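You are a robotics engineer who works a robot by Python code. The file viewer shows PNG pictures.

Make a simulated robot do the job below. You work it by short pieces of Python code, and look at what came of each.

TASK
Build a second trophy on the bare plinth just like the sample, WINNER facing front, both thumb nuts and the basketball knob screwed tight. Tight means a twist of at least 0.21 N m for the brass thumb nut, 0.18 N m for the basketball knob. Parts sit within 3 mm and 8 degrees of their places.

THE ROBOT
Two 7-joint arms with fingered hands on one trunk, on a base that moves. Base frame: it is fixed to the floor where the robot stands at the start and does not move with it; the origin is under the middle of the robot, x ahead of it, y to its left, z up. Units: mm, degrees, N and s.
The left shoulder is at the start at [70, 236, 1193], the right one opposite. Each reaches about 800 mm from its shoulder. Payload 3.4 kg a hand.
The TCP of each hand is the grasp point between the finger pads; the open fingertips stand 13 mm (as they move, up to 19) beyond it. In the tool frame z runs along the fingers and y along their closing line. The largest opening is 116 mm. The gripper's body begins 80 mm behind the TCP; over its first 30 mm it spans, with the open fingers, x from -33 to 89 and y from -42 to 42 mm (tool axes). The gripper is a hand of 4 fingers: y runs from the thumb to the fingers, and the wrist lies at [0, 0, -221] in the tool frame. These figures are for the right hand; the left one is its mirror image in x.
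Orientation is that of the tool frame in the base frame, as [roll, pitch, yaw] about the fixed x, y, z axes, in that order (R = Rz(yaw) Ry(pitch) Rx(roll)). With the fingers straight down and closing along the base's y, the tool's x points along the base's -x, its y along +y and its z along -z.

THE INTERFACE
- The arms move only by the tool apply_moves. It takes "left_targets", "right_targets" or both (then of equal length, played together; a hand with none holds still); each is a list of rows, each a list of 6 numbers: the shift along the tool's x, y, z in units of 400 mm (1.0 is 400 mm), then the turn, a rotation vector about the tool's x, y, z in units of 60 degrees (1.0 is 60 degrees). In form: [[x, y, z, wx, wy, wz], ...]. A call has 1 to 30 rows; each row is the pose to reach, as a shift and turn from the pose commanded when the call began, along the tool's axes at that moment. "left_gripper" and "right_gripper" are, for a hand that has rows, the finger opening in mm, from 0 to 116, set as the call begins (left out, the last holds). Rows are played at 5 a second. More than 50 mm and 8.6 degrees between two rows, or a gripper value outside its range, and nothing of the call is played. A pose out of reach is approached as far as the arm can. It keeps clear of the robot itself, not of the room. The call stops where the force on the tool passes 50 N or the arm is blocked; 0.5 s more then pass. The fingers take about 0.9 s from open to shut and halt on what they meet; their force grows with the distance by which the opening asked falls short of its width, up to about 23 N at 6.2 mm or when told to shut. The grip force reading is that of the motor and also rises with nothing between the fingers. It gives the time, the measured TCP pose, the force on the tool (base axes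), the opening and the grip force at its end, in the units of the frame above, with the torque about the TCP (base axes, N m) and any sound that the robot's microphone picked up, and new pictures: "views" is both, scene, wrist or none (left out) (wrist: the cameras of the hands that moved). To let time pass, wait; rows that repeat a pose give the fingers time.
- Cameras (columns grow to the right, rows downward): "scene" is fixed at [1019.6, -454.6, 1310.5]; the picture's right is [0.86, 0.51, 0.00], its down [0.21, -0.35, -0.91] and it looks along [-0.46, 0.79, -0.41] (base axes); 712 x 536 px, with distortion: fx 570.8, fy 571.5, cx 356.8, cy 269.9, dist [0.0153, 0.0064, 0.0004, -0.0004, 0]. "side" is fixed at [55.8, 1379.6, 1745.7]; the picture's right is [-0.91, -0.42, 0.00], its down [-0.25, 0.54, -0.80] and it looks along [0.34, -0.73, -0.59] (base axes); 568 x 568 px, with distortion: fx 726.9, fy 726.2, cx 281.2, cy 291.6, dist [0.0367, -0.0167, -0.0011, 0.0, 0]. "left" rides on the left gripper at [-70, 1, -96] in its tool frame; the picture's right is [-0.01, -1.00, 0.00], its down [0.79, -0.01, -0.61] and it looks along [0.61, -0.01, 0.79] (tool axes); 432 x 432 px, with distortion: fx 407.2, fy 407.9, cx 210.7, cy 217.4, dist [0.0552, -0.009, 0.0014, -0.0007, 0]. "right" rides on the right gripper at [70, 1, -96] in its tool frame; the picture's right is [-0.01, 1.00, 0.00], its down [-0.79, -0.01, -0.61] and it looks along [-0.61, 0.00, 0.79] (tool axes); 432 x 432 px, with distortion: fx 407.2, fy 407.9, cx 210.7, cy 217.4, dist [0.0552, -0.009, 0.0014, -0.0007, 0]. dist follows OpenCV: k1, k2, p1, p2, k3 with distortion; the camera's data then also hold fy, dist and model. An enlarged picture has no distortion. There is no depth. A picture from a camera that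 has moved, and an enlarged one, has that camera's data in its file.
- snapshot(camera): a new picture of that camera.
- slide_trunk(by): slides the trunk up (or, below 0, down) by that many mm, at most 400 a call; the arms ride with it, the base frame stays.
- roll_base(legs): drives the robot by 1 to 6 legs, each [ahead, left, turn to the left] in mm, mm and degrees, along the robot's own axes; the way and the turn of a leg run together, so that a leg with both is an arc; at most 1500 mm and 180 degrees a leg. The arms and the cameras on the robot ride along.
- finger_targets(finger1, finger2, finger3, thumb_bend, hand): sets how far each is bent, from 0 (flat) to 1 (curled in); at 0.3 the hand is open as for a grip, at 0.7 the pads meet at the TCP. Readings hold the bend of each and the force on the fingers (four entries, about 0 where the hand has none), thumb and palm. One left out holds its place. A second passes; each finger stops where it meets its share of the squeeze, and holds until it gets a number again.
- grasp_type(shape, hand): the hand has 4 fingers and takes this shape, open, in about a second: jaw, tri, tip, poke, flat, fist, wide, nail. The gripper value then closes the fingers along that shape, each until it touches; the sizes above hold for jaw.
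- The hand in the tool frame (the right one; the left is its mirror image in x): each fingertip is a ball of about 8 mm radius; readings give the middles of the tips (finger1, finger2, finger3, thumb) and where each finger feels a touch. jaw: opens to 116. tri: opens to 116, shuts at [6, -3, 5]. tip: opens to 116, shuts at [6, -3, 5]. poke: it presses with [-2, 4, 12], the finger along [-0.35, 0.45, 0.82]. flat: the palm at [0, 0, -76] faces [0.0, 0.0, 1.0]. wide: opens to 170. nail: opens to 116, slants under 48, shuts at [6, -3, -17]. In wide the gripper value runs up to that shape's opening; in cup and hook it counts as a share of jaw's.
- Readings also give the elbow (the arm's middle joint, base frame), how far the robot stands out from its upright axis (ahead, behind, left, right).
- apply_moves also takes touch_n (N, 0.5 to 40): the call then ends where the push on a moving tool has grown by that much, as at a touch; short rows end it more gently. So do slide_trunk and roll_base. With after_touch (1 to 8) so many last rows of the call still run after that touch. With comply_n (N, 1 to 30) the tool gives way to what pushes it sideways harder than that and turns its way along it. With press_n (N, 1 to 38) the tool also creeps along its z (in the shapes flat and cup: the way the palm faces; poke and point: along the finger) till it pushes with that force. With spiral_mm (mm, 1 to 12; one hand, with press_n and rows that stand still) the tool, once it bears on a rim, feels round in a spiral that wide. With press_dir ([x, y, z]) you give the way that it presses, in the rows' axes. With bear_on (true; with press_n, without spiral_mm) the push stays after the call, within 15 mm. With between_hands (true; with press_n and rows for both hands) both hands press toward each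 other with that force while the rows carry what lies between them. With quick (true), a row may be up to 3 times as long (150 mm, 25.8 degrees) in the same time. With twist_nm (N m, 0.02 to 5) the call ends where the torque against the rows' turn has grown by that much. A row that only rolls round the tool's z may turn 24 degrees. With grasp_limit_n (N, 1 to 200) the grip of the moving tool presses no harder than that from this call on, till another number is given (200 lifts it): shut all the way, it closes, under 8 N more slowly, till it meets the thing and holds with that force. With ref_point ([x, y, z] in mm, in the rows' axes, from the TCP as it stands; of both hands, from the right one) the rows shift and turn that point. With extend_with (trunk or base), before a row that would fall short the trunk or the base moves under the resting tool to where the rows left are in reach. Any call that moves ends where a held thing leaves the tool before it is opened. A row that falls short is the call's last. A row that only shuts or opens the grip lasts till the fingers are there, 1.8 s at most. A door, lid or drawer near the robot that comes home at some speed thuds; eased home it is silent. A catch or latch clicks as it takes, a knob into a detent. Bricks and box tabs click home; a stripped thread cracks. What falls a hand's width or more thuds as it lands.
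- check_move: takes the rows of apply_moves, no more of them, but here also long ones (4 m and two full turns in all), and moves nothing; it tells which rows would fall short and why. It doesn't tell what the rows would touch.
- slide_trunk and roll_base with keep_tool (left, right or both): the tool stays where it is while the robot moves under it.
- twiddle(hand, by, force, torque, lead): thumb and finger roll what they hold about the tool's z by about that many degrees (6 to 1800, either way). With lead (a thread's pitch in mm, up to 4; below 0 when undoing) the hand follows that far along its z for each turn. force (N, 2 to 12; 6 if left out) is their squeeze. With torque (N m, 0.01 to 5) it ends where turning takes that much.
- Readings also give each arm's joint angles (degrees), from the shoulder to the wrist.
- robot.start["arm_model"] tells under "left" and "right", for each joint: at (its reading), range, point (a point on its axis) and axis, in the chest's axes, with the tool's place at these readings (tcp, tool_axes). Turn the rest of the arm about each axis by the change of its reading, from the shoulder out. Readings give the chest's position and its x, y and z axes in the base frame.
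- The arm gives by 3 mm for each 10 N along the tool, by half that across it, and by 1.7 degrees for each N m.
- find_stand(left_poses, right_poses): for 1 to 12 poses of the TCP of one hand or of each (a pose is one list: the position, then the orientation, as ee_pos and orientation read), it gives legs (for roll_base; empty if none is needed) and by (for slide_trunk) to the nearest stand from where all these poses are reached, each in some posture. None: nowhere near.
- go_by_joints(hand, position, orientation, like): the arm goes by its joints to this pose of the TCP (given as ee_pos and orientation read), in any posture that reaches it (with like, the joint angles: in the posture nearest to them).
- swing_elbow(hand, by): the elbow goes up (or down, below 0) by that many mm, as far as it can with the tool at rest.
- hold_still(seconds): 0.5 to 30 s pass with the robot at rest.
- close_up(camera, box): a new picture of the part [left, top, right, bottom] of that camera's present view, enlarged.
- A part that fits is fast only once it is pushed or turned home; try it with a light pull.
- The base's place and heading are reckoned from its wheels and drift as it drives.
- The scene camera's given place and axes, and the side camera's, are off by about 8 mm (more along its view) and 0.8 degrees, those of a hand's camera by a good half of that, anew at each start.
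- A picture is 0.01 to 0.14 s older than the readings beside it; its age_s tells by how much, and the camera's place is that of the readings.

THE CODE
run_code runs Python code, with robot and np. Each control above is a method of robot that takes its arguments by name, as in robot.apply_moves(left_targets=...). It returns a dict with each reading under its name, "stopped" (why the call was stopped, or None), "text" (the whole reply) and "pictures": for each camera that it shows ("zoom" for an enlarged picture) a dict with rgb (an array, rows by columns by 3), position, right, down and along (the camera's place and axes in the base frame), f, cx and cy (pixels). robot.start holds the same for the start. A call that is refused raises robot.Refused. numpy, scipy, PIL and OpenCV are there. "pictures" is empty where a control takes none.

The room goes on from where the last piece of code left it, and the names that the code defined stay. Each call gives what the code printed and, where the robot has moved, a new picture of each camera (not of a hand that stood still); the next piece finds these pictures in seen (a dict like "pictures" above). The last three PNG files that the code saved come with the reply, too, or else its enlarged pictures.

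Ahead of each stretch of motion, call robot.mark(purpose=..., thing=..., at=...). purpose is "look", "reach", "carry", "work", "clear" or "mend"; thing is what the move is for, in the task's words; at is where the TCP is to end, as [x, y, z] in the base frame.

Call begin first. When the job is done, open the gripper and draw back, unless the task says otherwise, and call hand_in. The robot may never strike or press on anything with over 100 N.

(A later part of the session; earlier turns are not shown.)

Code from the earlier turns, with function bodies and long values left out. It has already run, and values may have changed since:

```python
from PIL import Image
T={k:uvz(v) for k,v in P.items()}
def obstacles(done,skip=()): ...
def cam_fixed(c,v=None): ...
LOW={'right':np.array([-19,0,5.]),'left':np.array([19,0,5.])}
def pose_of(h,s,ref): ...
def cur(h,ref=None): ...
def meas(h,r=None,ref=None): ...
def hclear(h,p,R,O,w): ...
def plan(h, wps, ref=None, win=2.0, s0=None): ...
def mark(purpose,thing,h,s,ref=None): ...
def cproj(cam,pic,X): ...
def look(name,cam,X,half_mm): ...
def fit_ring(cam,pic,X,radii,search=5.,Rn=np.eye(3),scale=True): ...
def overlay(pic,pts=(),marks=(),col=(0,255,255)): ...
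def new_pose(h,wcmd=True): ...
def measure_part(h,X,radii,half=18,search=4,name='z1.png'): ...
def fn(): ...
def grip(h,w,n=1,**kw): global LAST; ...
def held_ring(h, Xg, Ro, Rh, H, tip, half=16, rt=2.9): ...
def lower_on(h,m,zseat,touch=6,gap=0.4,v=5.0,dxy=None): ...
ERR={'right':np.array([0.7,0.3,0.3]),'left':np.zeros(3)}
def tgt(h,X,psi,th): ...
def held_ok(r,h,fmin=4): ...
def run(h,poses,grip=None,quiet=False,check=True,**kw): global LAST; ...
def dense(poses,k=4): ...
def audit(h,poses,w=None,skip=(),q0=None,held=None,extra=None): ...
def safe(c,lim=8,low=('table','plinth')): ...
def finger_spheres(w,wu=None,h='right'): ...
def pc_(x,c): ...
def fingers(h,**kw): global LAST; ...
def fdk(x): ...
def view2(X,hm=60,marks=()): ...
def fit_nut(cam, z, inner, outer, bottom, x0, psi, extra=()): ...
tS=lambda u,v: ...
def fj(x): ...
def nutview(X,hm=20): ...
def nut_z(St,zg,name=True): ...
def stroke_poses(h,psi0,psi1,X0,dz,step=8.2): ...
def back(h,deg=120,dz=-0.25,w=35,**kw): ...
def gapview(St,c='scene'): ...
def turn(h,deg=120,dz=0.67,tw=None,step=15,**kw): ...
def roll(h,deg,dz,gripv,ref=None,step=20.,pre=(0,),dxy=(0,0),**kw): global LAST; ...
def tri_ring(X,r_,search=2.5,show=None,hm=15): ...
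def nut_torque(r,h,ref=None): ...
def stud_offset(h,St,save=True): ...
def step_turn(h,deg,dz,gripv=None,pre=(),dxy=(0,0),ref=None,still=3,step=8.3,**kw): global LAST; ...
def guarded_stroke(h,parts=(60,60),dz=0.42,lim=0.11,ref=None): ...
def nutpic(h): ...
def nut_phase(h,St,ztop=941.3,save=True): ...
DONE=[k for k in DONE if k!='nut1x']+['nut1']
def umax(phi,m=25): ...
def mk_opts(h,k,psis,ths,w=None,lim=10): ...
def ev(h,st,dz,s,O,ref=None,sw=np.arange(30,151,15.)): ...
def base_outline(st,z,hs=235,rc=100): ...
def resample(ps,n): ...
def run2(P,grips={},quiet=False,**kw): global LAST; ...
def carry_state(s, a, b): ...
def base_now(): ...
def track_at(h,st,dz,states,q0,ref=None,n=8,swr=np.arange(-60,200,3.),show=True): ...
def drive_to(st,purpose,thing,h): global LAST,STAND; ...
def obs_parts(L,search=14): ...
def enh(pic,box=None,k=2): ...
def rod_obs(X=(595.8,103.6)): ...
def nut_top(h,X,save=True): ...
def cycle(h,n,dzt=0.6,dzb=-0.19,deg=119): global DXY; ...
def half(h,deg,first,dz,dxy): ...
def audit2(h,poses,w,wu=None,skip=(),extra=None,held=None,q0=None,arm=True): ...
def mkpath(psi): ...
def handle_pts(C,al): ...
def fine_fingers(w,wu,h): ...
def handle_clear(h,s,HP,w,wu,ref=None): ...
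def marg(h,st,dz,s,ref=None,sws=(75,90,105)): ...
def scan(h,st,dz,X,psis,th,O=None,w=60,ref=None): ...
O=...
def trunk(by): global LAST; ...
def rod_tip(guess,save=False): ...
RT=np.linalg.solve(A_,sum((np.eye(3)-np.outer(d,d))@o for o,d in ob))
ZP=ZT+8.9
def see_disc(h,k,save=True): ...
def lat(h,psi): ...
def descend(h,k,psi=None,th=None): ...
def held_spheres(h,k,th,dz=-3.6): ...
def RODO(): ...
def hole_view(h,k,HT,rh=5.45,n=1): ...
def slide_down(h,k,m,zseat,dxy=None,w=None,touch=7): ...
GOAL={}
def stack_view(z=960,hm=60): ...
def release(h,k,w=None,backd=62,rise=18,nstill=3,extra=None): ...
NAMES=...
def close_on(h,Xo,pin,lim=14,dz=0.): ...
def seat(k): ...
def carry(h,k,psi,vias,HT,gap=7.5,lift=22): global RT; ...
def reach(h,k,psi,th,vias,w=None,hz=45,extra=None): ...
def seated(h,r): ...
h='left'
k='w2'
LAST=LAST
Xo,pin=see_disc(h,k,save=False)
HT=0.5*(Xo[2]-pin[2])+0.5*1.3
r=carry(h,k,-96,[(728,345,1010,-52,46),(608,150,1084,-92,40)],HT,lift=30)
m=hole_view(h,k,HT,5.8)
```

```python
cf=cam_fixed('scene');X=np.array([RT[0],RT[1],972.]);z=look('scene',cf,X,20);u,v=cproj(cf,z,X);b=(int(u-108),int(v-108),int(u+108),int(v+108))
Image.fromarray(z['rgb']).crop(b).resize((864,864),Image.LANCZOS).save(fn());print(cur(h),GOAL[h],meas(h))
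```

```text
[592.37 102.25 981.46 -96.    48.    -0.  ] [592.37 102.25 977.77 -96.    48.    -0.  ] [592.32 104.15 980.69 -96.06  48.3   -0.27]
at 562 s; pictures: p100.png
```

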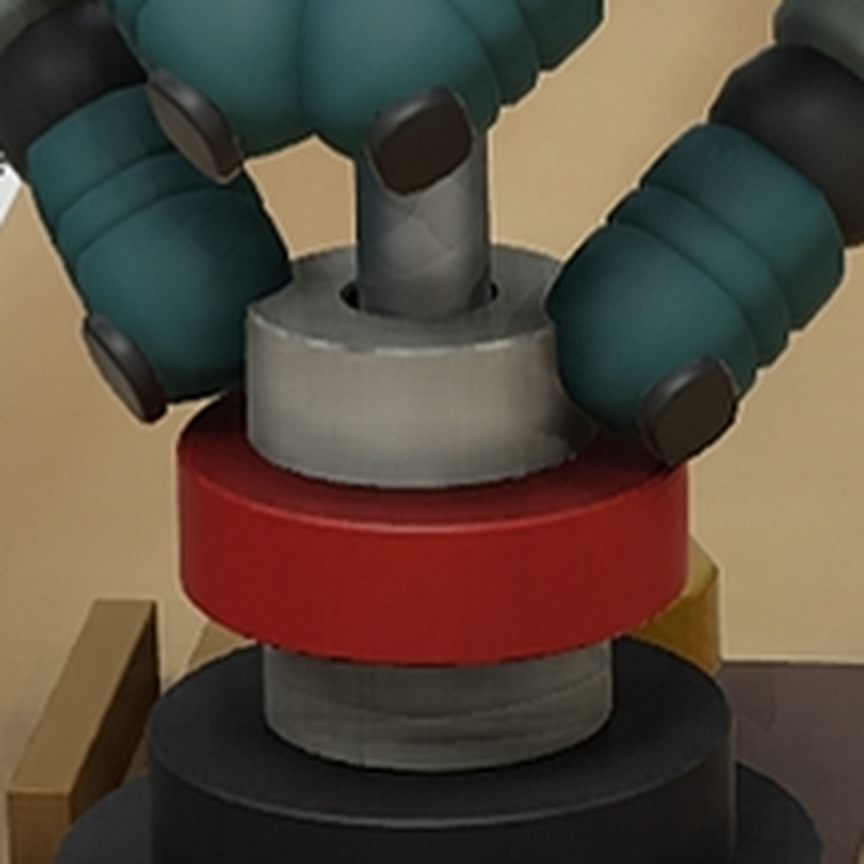

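```python
r=release(h,k,w=45)
k='yXS';O=obstacles(DONE,skip=[k,'table']);stN=base_now()
for th in(38,42,46):
    print(th,[(psi,round(hclear(h,*pose_of(h,[T[k][0],T[k][1],ZP,psi,th],LOW[h]),O,45)[0]),round(marg(h,stN,-100,[T[k][0],T[k][1],ZP,psi,th],sws=(60,75,90,105))[0])) for psi in range(-120,1,10)])
stack_view(975,45)
```

```text
rows 8 hand: stk 9.5 (row 0.0), rod 17.5 (row 0.0), sL 46.8 (row 5.0), deck 47.6 (row 0.0), sR 52.2 (row 0.0)
  arm clear 121, joint margin -1, D 298..311, end q [ 130.   99. -112.  127.  -51.   72. -135.] sw 78.0
t 564.4 None [-0.2, 0.2, 0.2]
38 [(-120, 27, 2), (-110, 27, 0), (-100, 21, 1), (-90, 16, 10), (-80, 10, 20), (-70, 2, 32), (-60, -4, 28), (-50, -6, 22), (-40, -2, 18), (-30, 5, 14), (-20, 15, 10), (-10, 15, 8), (0, 15, 7)]
42 [(-120, 21, 9), (-110, 21, -2), (-100, 17, -3), (-90, 12, 6), (-80, 6, 16), (-70, 0, 27), (-60, -6, 28), (-50, -7, 22), (-40, -2, 17), (-30, 6, 12), (-20, 16, 8), (-10, 16, 6), (0, 16, 4)]
46 [(-120, 14, 11), (-110, 14, -3), (-100, 12, -3), (-90, 7, 3), (-80, 2, 12), (-70, -2, 22), (-60, -8, 28), (-50, -7, 21), (-40, -1, 16), (-30, 8, 11), (-20, 17, 6), (-10, 17, 4), (0, 18, 2)]
at 564 s; pictures: scene, left, side, p101.png
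```

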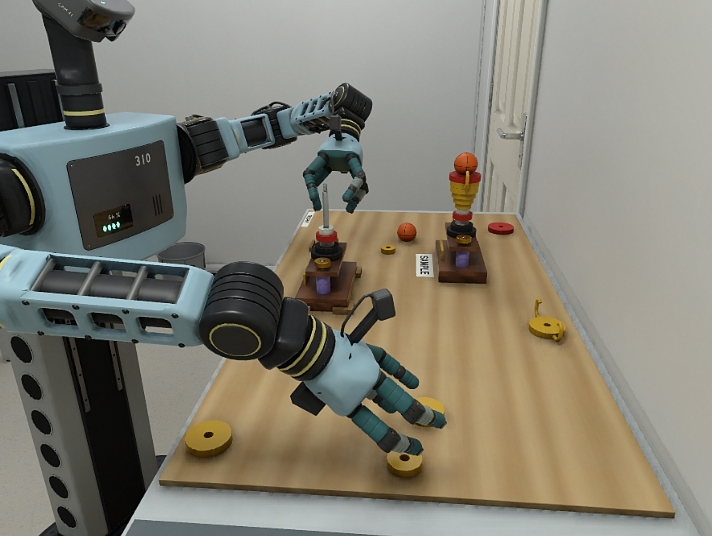

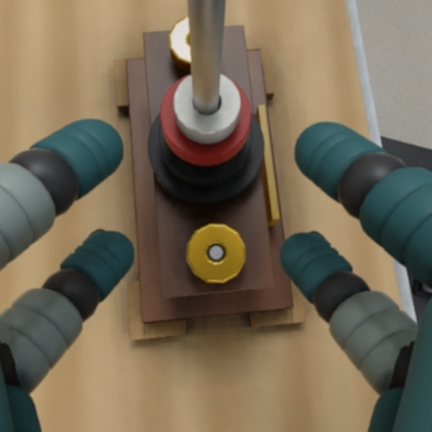

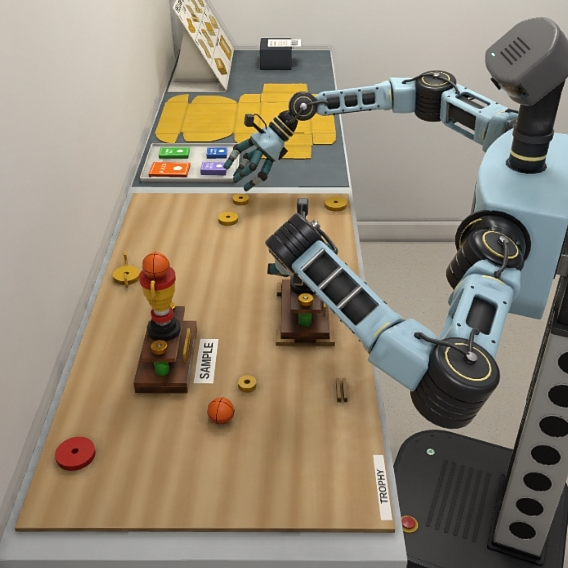

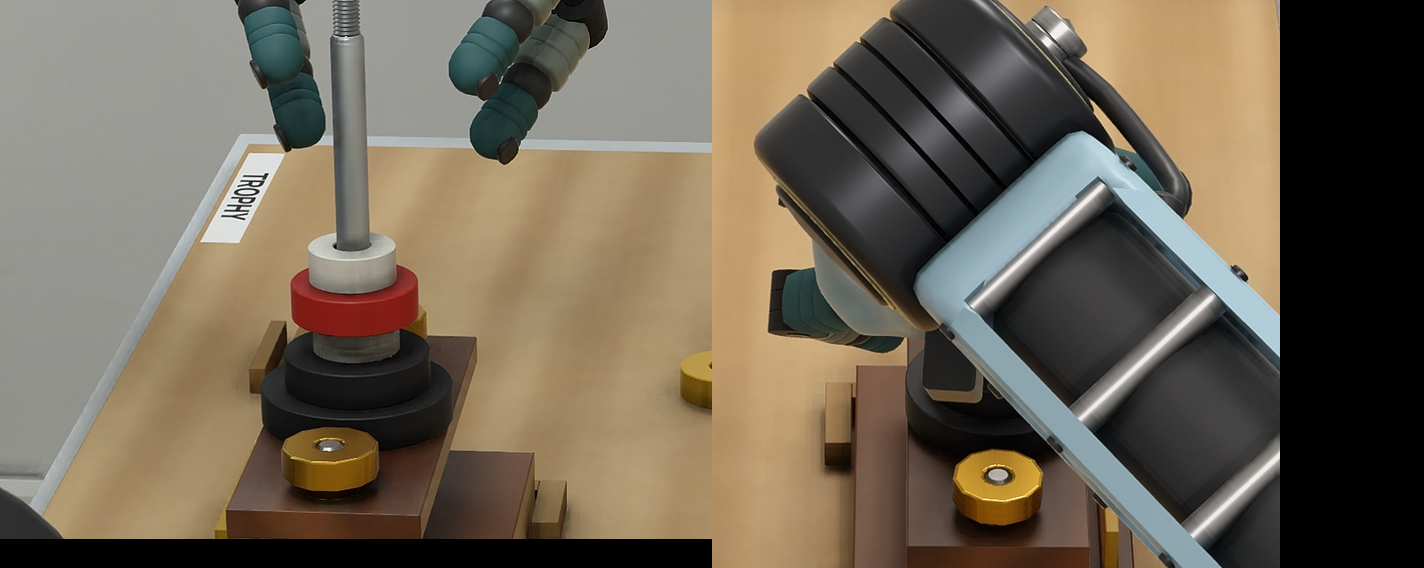

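```python
ok=reach(h,k,-84,42,[(670,265,975,-86,44,30)],w=45)
if ok: Xo,pin=descend(h,k)
```

```text
rows 10 hand: rod 37.0 (row 0.0), ball 37.1 (row 9.0), yXS 37.9 (row 9.0), stack 40.2 (row 0.0), table 45.9 (row 9.0)
  arm clear 154, joint margin 16, D 315..406, end q [ 100.  102.  -98.  103.  -54.   74. -156.] sw 87.0
t 567.5 w 45.2 [[-19.1, 30.2, 4.4], [19.1, 30.8, 4.1], [19.6, -30.3, 4.7], [-19.5, -31.1, 4.5]] q [102.4, 102.2, -99.0, 103.0, -54.2, 74.3, -155.6]
yXS seen [698.13 304.1  869.64] [15.97  5.32] [1.  0.4] pinch [695.78 309.97 911.77] disc-pinch [  2.35  -5.88 -42.13]
rows 7 hand: table 2.1 (row 6.0), ball 10.0 (row 6.0), splinth 39.7 (row 6.0), sdeck 48.6 (row 6.0), splate 52.2 (row 6.0)
  arm clear 111, joint margin 14, D 406..407, end q [ 117.  102. -119.  102.  -57.   70. -158.] sw 87.0
t 569.7 stopped: None | meas [697.85 304.61 868.65 -84.23  42.1   -0.3 ] | meas-cmd [-1.11  0.94 -0.58 -0.23  0.1  -0.3 ] 
  F [-0.19  0.31  1.5 ] Tq [-0.03  0.   -0.04] w 45.2 gf 0.0 ff [0.0, 1.1, 0.0, 0.0, 0.0, 0.0] 
  q [98.5, 101.1, -103.5, 102.5, -53.4, 67.4, -160.4] elbow [ 399.1   538.19 1077.6 ] chest z 1086.6
  > left joints allow a turn about the tool's z of: [10.0, -330.0]
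yXS seen [698.15 304.37 869.64] [15.94  5.02] [0.94 0.94] pinch [697.71 304.69 868.36] disc-pinch [ 0.44 -0.32  1.28]
at 570 s; pictures: scene, left, side, p102.png
```

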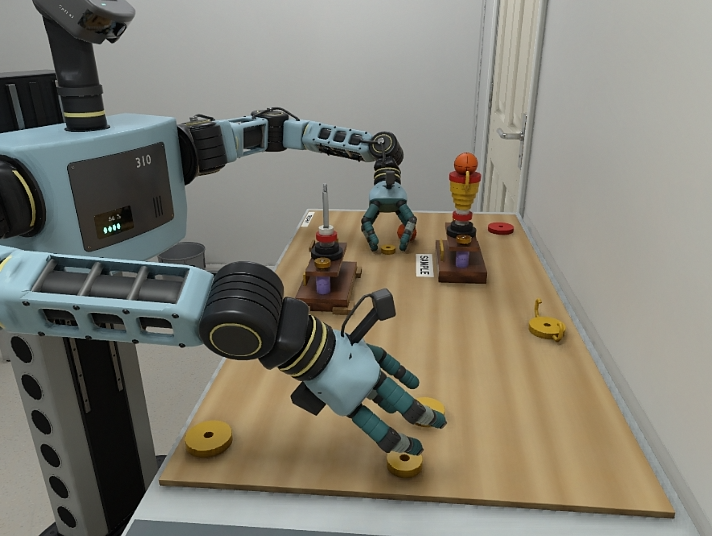

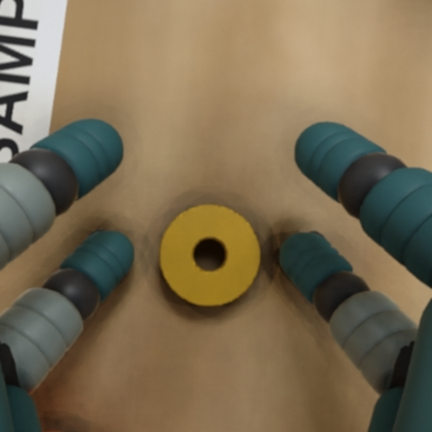

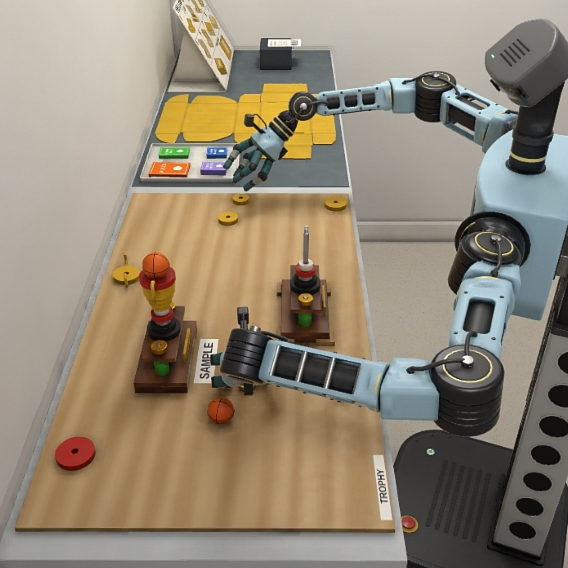

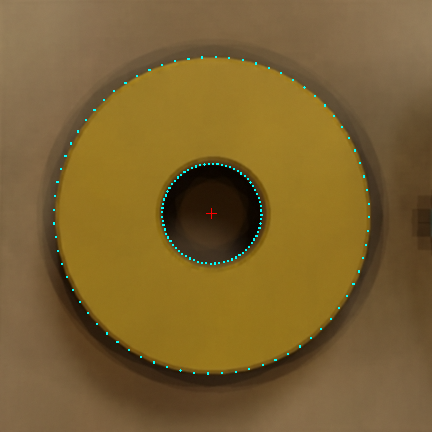

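```python
ERR['left']=np.array([0.3,1.,-0.2])
r=close_on(h,Xo,pin,dz=0.);Xo,pin=see_disc(h,k,save=False);HT=0.5*(Xo[2]-pin[2])+0.5*1.2
r=carry(h,k,-96,[(655,230,1025,-90,44),(604,140,1084,-95,36)],HT,lift=30)
m=hole_view(h,k,HT,5.8)
```

```text
t 576.7 ff [0.0, 12.3, 12.2, 0.1, 0.0, 0.0] F [0.6, 0.0, 0.4] tips [[-18.9, 5.3, 4.3], [18.7, 21.0, 4.3], [18.5, -20.0, 3.3], [-19.3, -4.3, 4.0]]
yXS seen [699.28 305.12 869.64] [16.06  5.04] [0.68 1.  ] pinch [697.6  304.2  868.55] disc-pinch [1.68 0.92 1.09]
rows 14 hand: table 4.1 (row 0.0), rod 8.2 (row 13.0), ball 12.1 (row 0.0), splinth 44.1 (row 0.0), splate 60.3 (row 0.0)
  arm clear 114, joint margin 13, D 341..405, end q [  69.   68.  -31.  120.  -61.   88. -107.] sw 63.0
t 580.3 m-c [ 1.7   0.97 -0.74  0.17  0.1  -0.3 ] rod [ 594.45  103.65 1060.94] [1.]
pinch [ 594.79  104.13 1077.77] top [ 596.59  104.57 1078.92] [16.04  5.09] [0.5  0.82] hole [ 596.37  104.71 1078.92] [5.31] 
tip [ 595.3   103.51 1060.94] [2.94] [0.94] tip-bottom [-1.07 -1.2  -7.38]
at 581 s; pictures: scene, left, side, p103.png
```

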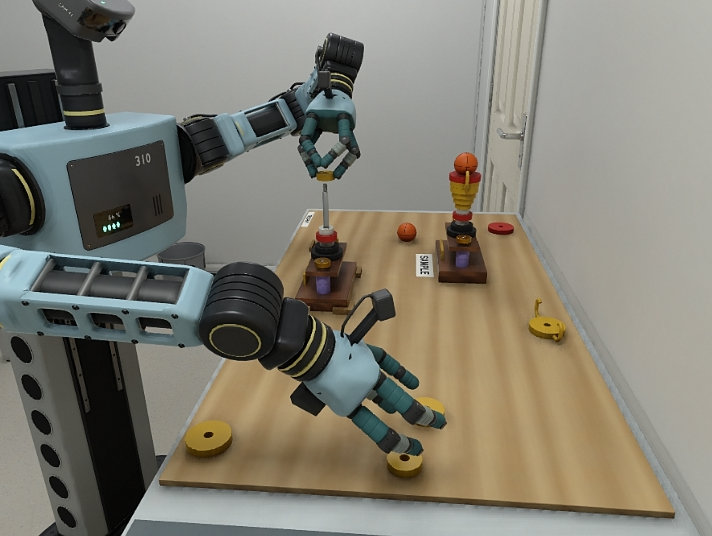

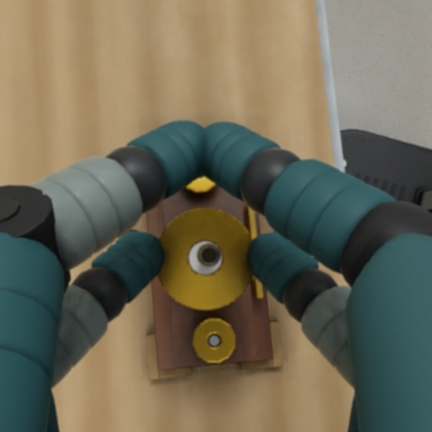

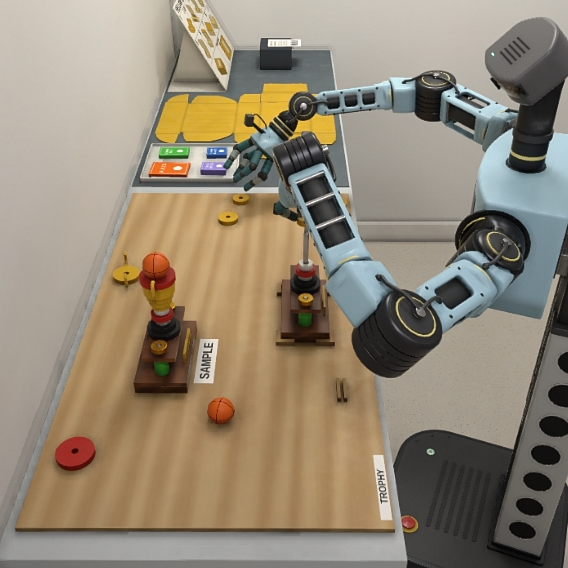

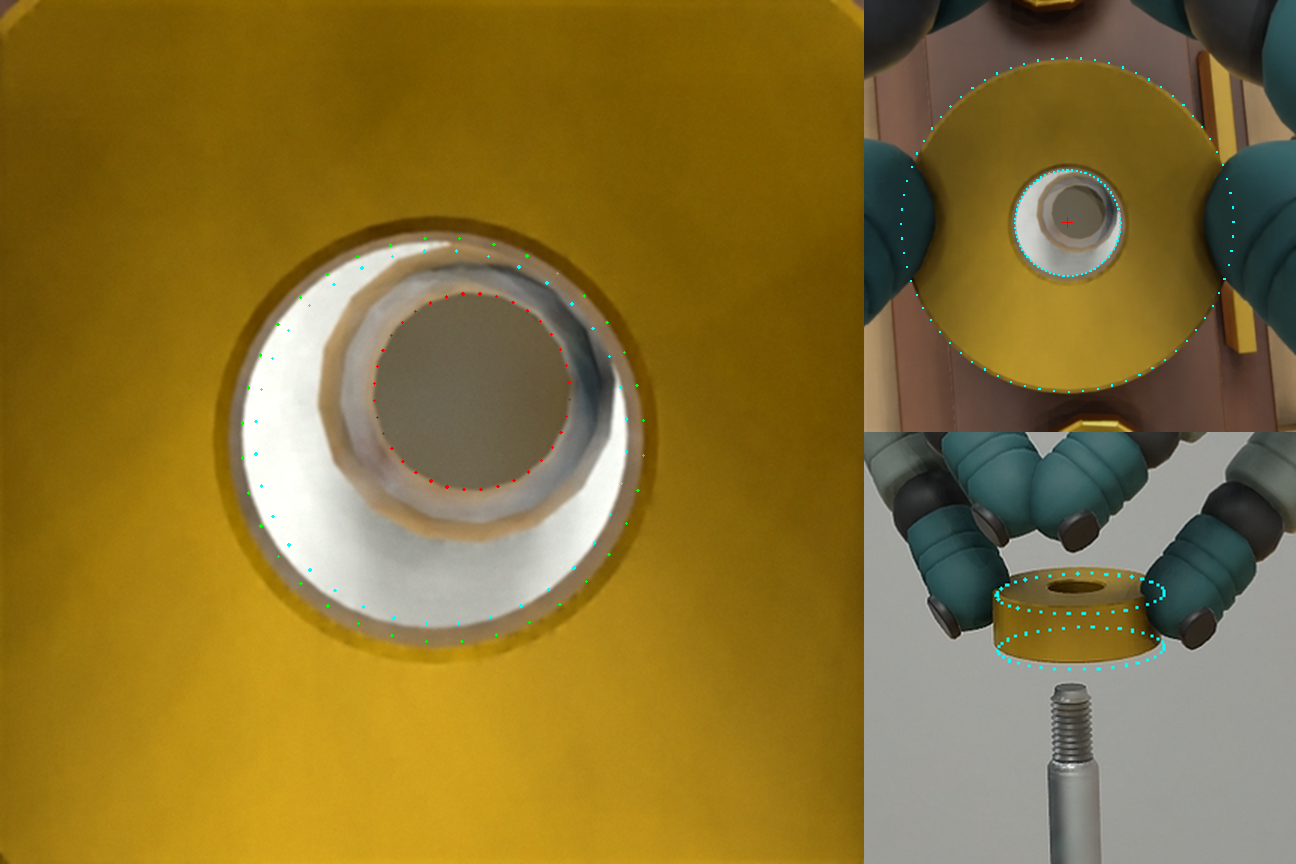

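```python
TK=11.0
r=slide_down(h,k,m,seat(k)+0.0,dxy=(-1.15,-1.3));assert seated(h,r)
r=release(h,k,w=68,backd=75,rise=25)
stack_view(985,45)
```

```text
rows 18 hand: rod 6.8 (row 3.2), sR 56.9 (row 17.0), deck 57.7 (row 17.0), sL 59.6 (row 17.0), plate 80.5 (row 17.0)
  arm clear 121, joint margin 16, D 304..337, end q [  69.   83.  -51.  128.  -61.   68. -119.] sw 81.0
t 586.9 stopped: None | meas [592.75 102.79 991.77 -95.93  42.    -0.3 ] | meas-cmd [ 0.34  1.38  0.09  0.07  0.   -0.3 ] 
  F [1.73 0.63 0.8 ] Tq [ 0.03 -0.1  -0.05] w 6.0 gf 13.9 ff [0.1, 13.8, 11.5, 0.0, 0.0, 0.0] 
  q [106.3, 84.1, -89.6, 128.6, -57.3, 64.9, -121.1] elbow [ 471.42  509.69 1107.1 ] chest z 1090.2
  > left joints allow a turn about the tool's z of: [50.0, -290.0]
left to go 0.0
rows 9 hand: stk 18.1 (row 0.0), rod 22.5 (row 0.0), deck 58.8 (row 0.0), sL 61.0 (row 5.0), sR 62.7 (row 0.0)
  arm clear 121, joint margin 16, D 304..320, end q [ 124.   95. -101.  125.  -52.   78. -131.] sw 78.0
t 589.8 None [-0.2, 0.5, 1.0]
at 590 s; pictures: scene, left, side, p104.png
```

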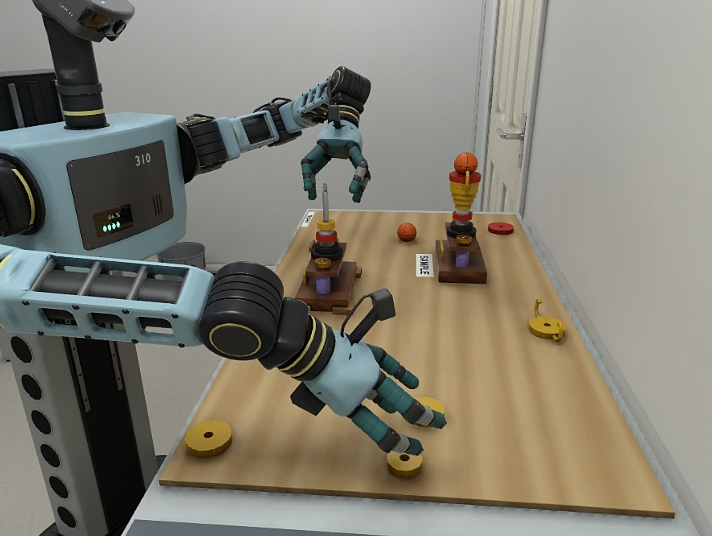

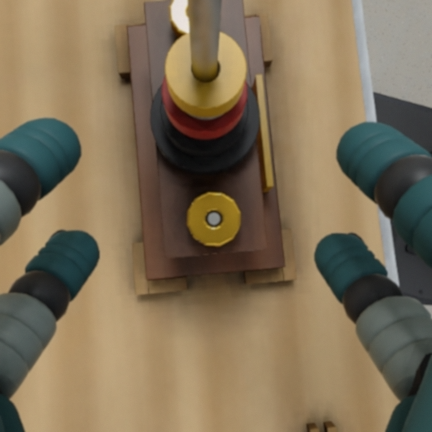

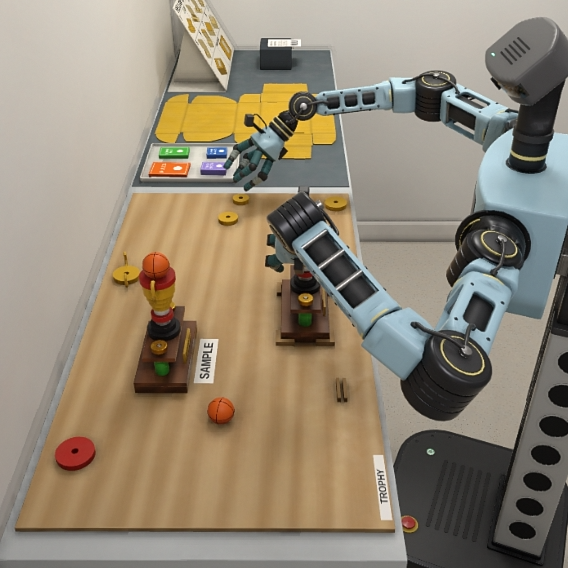

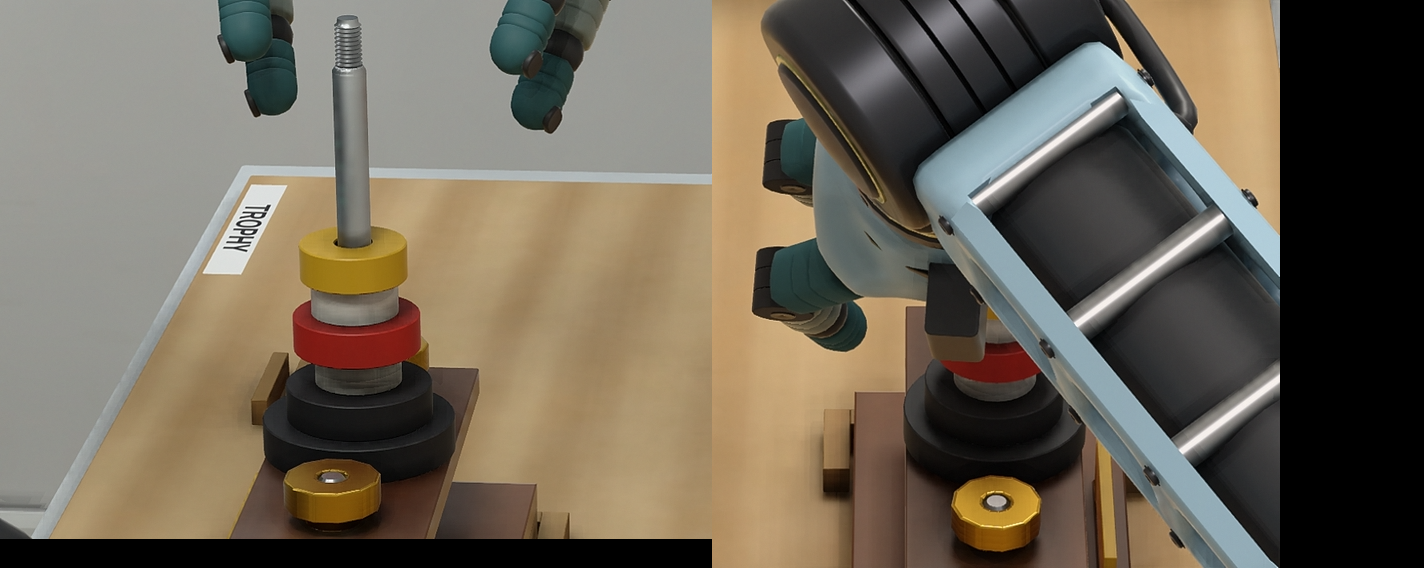

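```python
wait=[690,245,1005,-56,60]
ps=plan(h,[(wait,22)],win=2);c=audit2(h,ps,68,extra=RODO());safe(c,15)
mark('clear',NAMES[k],h,wait);r=run(h,ps,quiet=True);print(r['left_joint angles'])
h='right';k='yS';mark('reach',NAMES[k],h,[T[k][0],T[k][1],ZP,22,48]);Xo,pin=descend(h,k)
```

```text
rows 8 hand: rod 47.1 (row 0.8), stack 53.5 (row 1.0), sL 67.0 (row 2.2), scol 71.2 (row 7.0), deck 80.5 (row 2.8)
  arm clear 187, joint margin 15, D 303..321, end q [ 102.  116.  -90.  129.  -62.   47. -119.] sw 81.0
[109.1, 116.1, -94.7, 128.6, -63.7, 49.9, -117.7]
yS seen [ 741.35 -343.99  869.68] [19.76  5.37] [1.   0.83] pinch [ 737.37 -345.73  912.92] disc-pinch [  3.97   1.73 -43.24]
rows 7 hand: table 1.0 (row 6.0), yM 30.9 (row 6.0), yL 119.6 (row 6.0), wall 249.0 (row 3.0), handles 301.7 (row 5.5)
  arm clear 123, joint margin 45, D 514..519, end q [  90.   39. -101.   65.  -62.   36. -122.] sw 99.0
t 594.1 stopped: None | meas [ 742.05 -343.4   870.29   22.02   48.3     0.07] | meas-cmd [0.76 0.79 2.21 0.02 0.3  0.07] 
  F [-0.91  0.42  0.  ] Tq [ 0.01 -0.02 -0.02] w 53.6 gf 0.0 ff [0.0, 0.0, 0.0, 0.0, 0.0, 0.0] 
  q [90.1, 40.0, -100.7, 65.8, -61.7, 35.8, -122.2] elbow [ 301.16 -391.27 1085.9 ] chest z 1090.1
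  > right joints allow a turn about the tool's z of: [330.0, -50.0]
yS seen [ 741.95 -344.03  869.68] [19.82  5.38] [0.93 0.83] pinch [ 741.98 -343.9   870.32] disc-pinch [-0.03 -0.13 -0.64]
at 594 s; pictures: scene, right, left, side, p105.png
```

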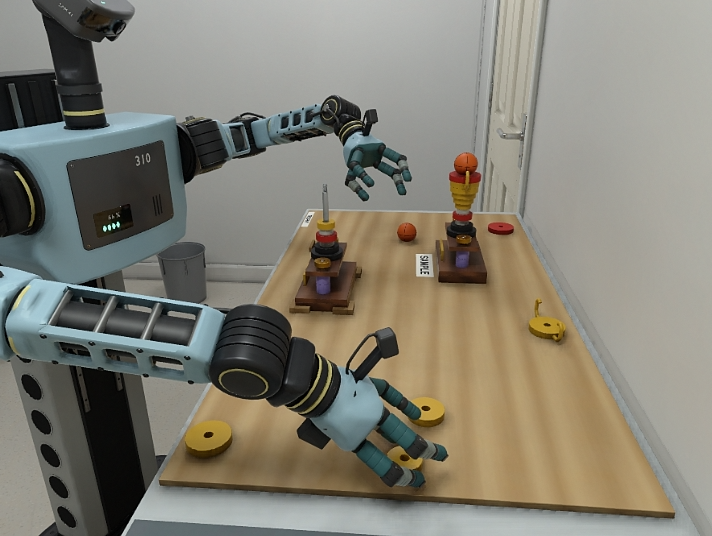

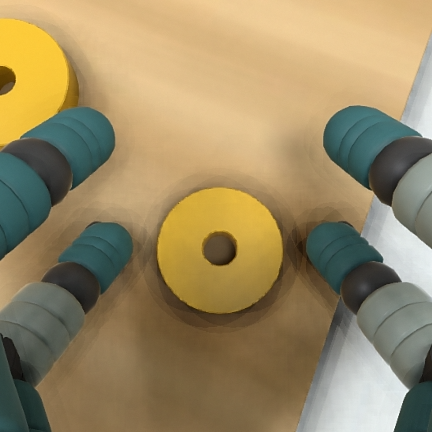

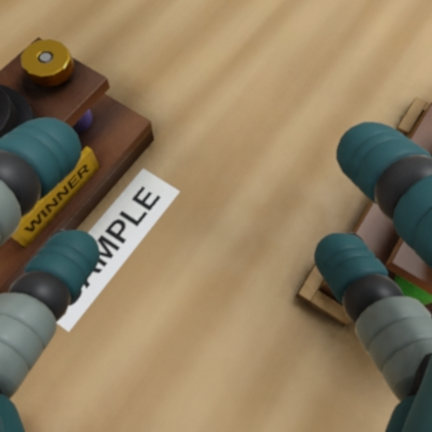

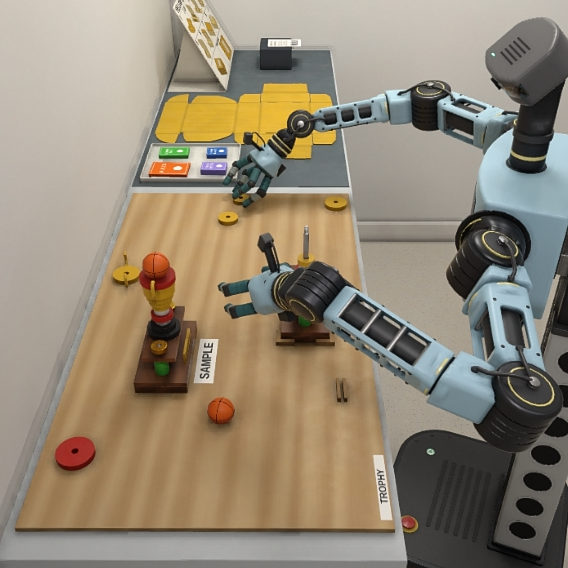

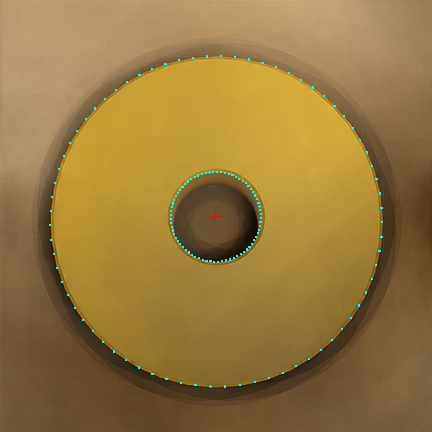

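```python
ERR['right']=np.array([-1.8,0.,1.2])
r=close_on(h,Xo,pin,dz=-2.0);Xo,pin=see_disc(h,k,save=False);HT=0.5*(Xo[2]-pin[2])+0.5*1.6
r=carry(h,k,55,[(668,-135,1020,40,47),(586,62,1084,53,38)],HT)
m=hole_view(h,k,HT,5.8)
```

```text
t 596.9 ff [0.1, 11.8, 11.7, 0.1, 0.1, 0.0] F [-0.2, 0.2, 2.2] tips [[19.4, 8.2, 3.6], [-18.6, 24.4, 3.9], [-19.5, -25.9, 3.4], [19.0, -2.7, 3.7]]
yS seen [ 741.89 -343.51  869.68] [19.98  5.42] [0.76 0.82] pinch [ 742.39 -343.96  868.48] disc-pinch [-0.5   0.45  1.2 ]
rows 18 hand: table 1.1 (row 0.0), rod 6.5 (row 17.0), yM 41.3 (row 2.5), stack 78.4 (row 17.0), sR 114.4 (row 11.0)
  arm clear 124, joint margin 35, D 400..520, end q [120.  12. -92.  98. -69.  43. -78.] sw 111.0
t 601.3 m-c [-1.85 -0.59  1.68  0.04  0.1  -0.27] rod [ 594.45  103.72 1060.94] [1.]
pinch [ 594.67  103.44 1078.55] top [ 594.07  103.76 1079.95] [20.08  5.68] [0.4  0.69] hole [ 594.33  103.88 1079.95] [5.57] 
tip [ 593.    103.5  1060.94] [2.96] [0.99] tip-bottom [-1.33 -0.38 -8.41]
at 602 s; pictures: scene, right, side, p106.png
```

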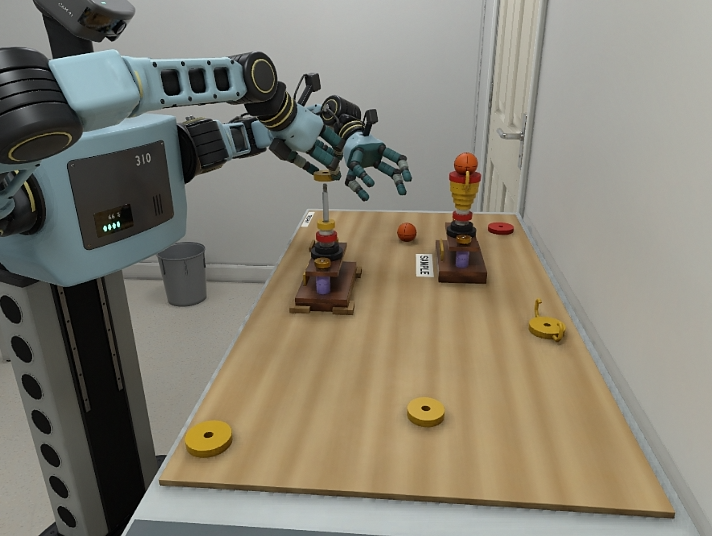

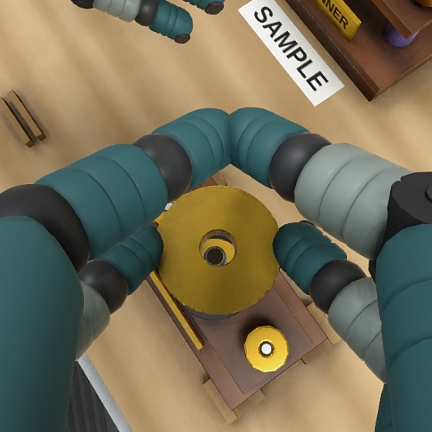

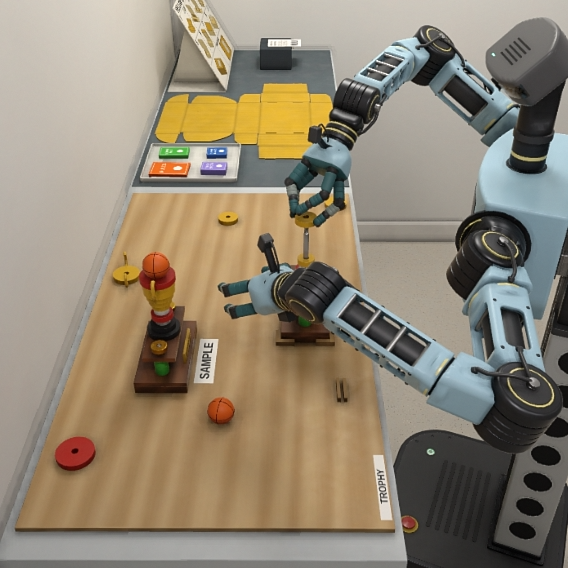

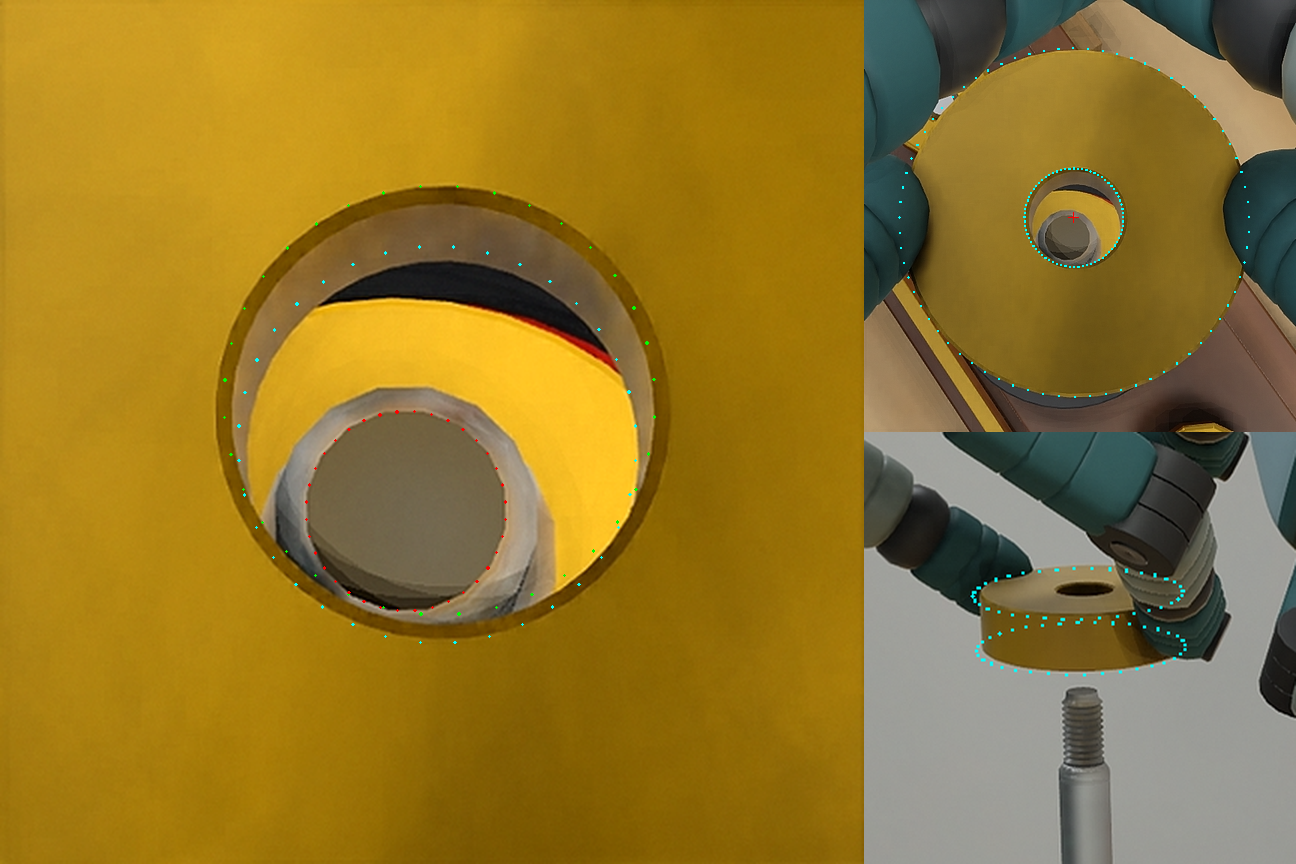

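```python
r=slide_down(h,k,m,seat(k)+0.2,dxy=(-1.26,-0.05));assert seated(h,r)
r=release(h,k,w=61)
k='yM';ok=reach(h,k,28,48,[(620,-50,1015,48,48,40),(738,-228,950,30,48,46)],w=61)
stack_view(990,45)
if ok: Xo,pin=descend(h,k)
```

```text
rows 16 hand: rod 10.5 (row 14.8), sL 58.7 (row 15.0), sR 59.6 (row 15.0), deck 66.2 (row 15.0), plate 89.4 (row 15.0)
  arm clear 131, joint margin 36, D 399..420, end q [ 117.   13. -101.  104.  -80.   33.  -71.] sw 114.0
t 607.5 stopped: None | meas [ 594.09  103.94 1001.42   54.94   48.1    -0.27] | meas-cmd [-0.9   0.27  1.23 -0.06  0.1  -0.27] 
  F [-0.25 -0.54 -0.1 ] Tq [ 0.04 -0.01 -0.01] w 7.6 gf 14.1 ff [0.1, 11.4, 11.4, 0.0, 0.0, 0.0] 
  q [121.0, 12.2, -104.0, 105.2, -76.1, 29.6, -71.6] elbow [ 357.9  -279.47 1223.5 ] chest z 1090.5
  > right joints allow a turn about the tool's z of: [350.0, -100.0]
left to go 0.0
rows 8 hand: stk 10.6 (row 0.0), rod 25.5 (row 0.0), sR 58.6 (row 3.8), sL 58.8 (row 0.0), deck 66.4 (row 0.0)
  arm clear 131, joint margin 28, D 355..399, end q [ 127.   24. -107.  116.  -69.   29.  -77.] sw 120.0
t 610.2 None [-1.0, -0.1, -1.1]
rows 13 hand: rod 34.9 (row 0.5), stack 37.9 (row 0.2), yM 38.0 (row 12.0), table 45.9 (row 12.0), sR 69.8 (row 0.0)
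  arm clear 166, joint margin 29, D 357..512, end q [  97.   31. -104.   67.  -62.   37. -115.] sw 102.0
t 613.4 w 60.9 [[18.6, 38.4, 5.1], [-19.5, 39.2, 3.9], [-19.4, -39.5, 5.4], [19.4, -38.0, 4.5]] q [95.6, 32.4, -101.4, 68.2, -63.9, 37.9, -114.8]
yM seen [ 768.39 -253.27  869.74] [23.36  5.4 ] [1.   0.88] pinch [ 763.76 -255.38  914.94] disc-pinch [  4.62   2.1  -45.2 ]
rows 7 hand: table -1.0 (row 6.0), yL 135.8 (row 6.0), wall 219.0 (row 6.0), handles 220.9 (row 6.0), plinth 233.2 (row 6.0)
  arm clear 121, joint margin 46, D 513..519, end q [  90.   30. -101.   64.  -65.   35. -118.] sw 99.0
t 615.8 stopped: None | meas [ 768.55 -252.81  868.54   28.07   48.6     0.2 ] | meas-cmd [1.07 0.36 2.49 0.07 0.6  0.2 ] 
  F [ 1.23 -0.68  0.5 ] Tq [ 0.01 -0.02  0.02] w 60.9 gf 0.1 ff [0.0, 0.0, 0.1, 0.0, 0.0, 0.0] 
  q [90.3, 30.2, -102.1, 65.0, -63.2, 33.6, -118.4] elbow [ 341.91 -360.24 1088.8 ] chest z 1093.0
  > right joints allow a turn about the tool's z of: [330.0, -50.0]
yM seen [ 767.65 -252.84  869.74] [23.19  5.36] [0.92 0.89] pinch [ 768.82 -252.59  868.07] disc-pinch [-1.17 -0.25  1.68]
at 616 s; pictures: scene, right, side, p107.png, p108.png
```

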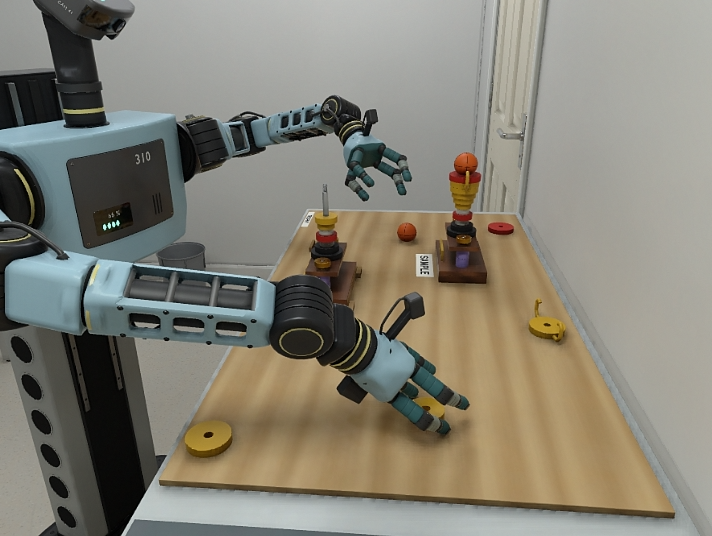

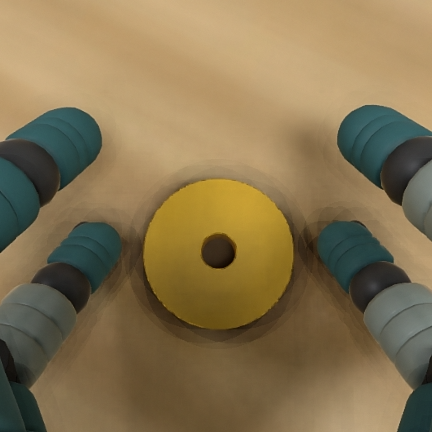

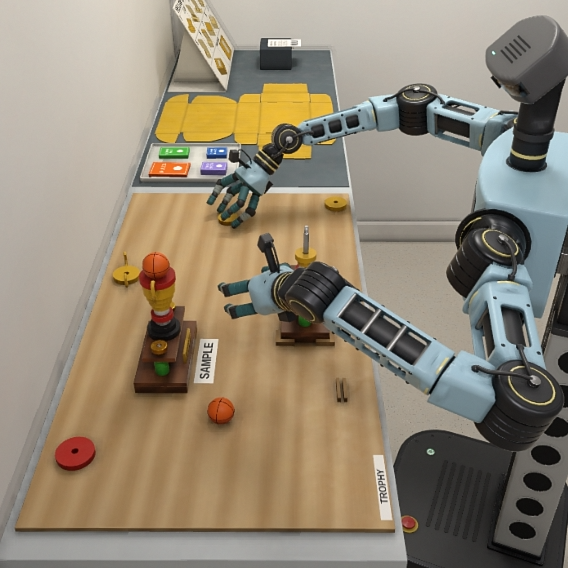

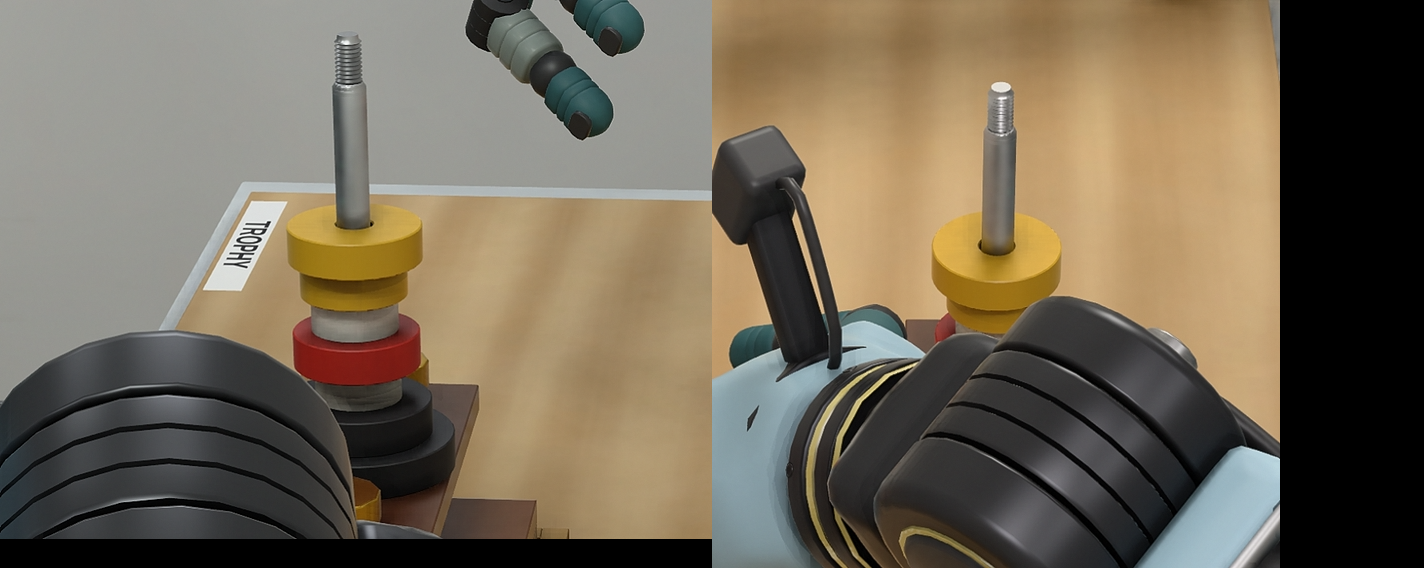

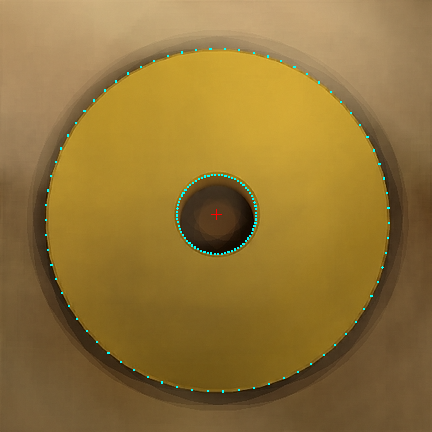

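```python
ERR['right']=np.array([-0.8,0.,1.5])
r=close_on(h,Xo,pin,dz=-0.6);Xo,pin=see_disc(h,k,save=False);HT=0.5*(Xo[2]-pin[2])+0.5*1.5
r=carry(h,k,55,[(680,-85,1025,42,47),(590,66,1084,53,38)],HT)
m=hole_view(h,k,HT,5.8)
```

```text
t 618.7 ff [0.0, 12.5, 12.8, 0.1, 0.1, 0.1] F [0.5, -0.9, 2.2] tips [[19.2, 7.6, 4.5], [-19.2, 30.5, 4.6], [-18.3, -26.9, 4.0], [19.5, -4.1, 3.0]]
yM seen [ 767.5  -256.19  869.74] [23.48  5.42] [0.72 0.82] pinch [ 767.12 -253.68  867.78] disc-pinch [ 0.38 -2.51  1.97]
rows 16 hand: table 0.5 (row 0.0), rod 5.9 (row 15.0), stack 66.8 (row 10.8), sR 109.0 (row 9.0), deck 119.6 (row 8.5)
  arm clear 123, joint margin 36, D 406..520, end q [115.  13. -87.  98. -76.  47. -76.] sw 105.0
t 622.6 m-c [-1.25 -0.56  2.61  0.17  0.1  -0.07] rod [ 594.46  103.66 1060.94] [1.]
pinch [ 594.26  102.91 1078.33] top [ 596.2   101.09 1080.07] [23.69  5.66] [0.44 0.76] hole [ 596.18  101.08 1080.07] [5.67] 
tip [ 593.62  103.14 1060.94] [2.95] [0.65] tip-bottom [-2.56  2.05 -8.52]
at 623 s; pictures: scene, right, side, p109.png
```

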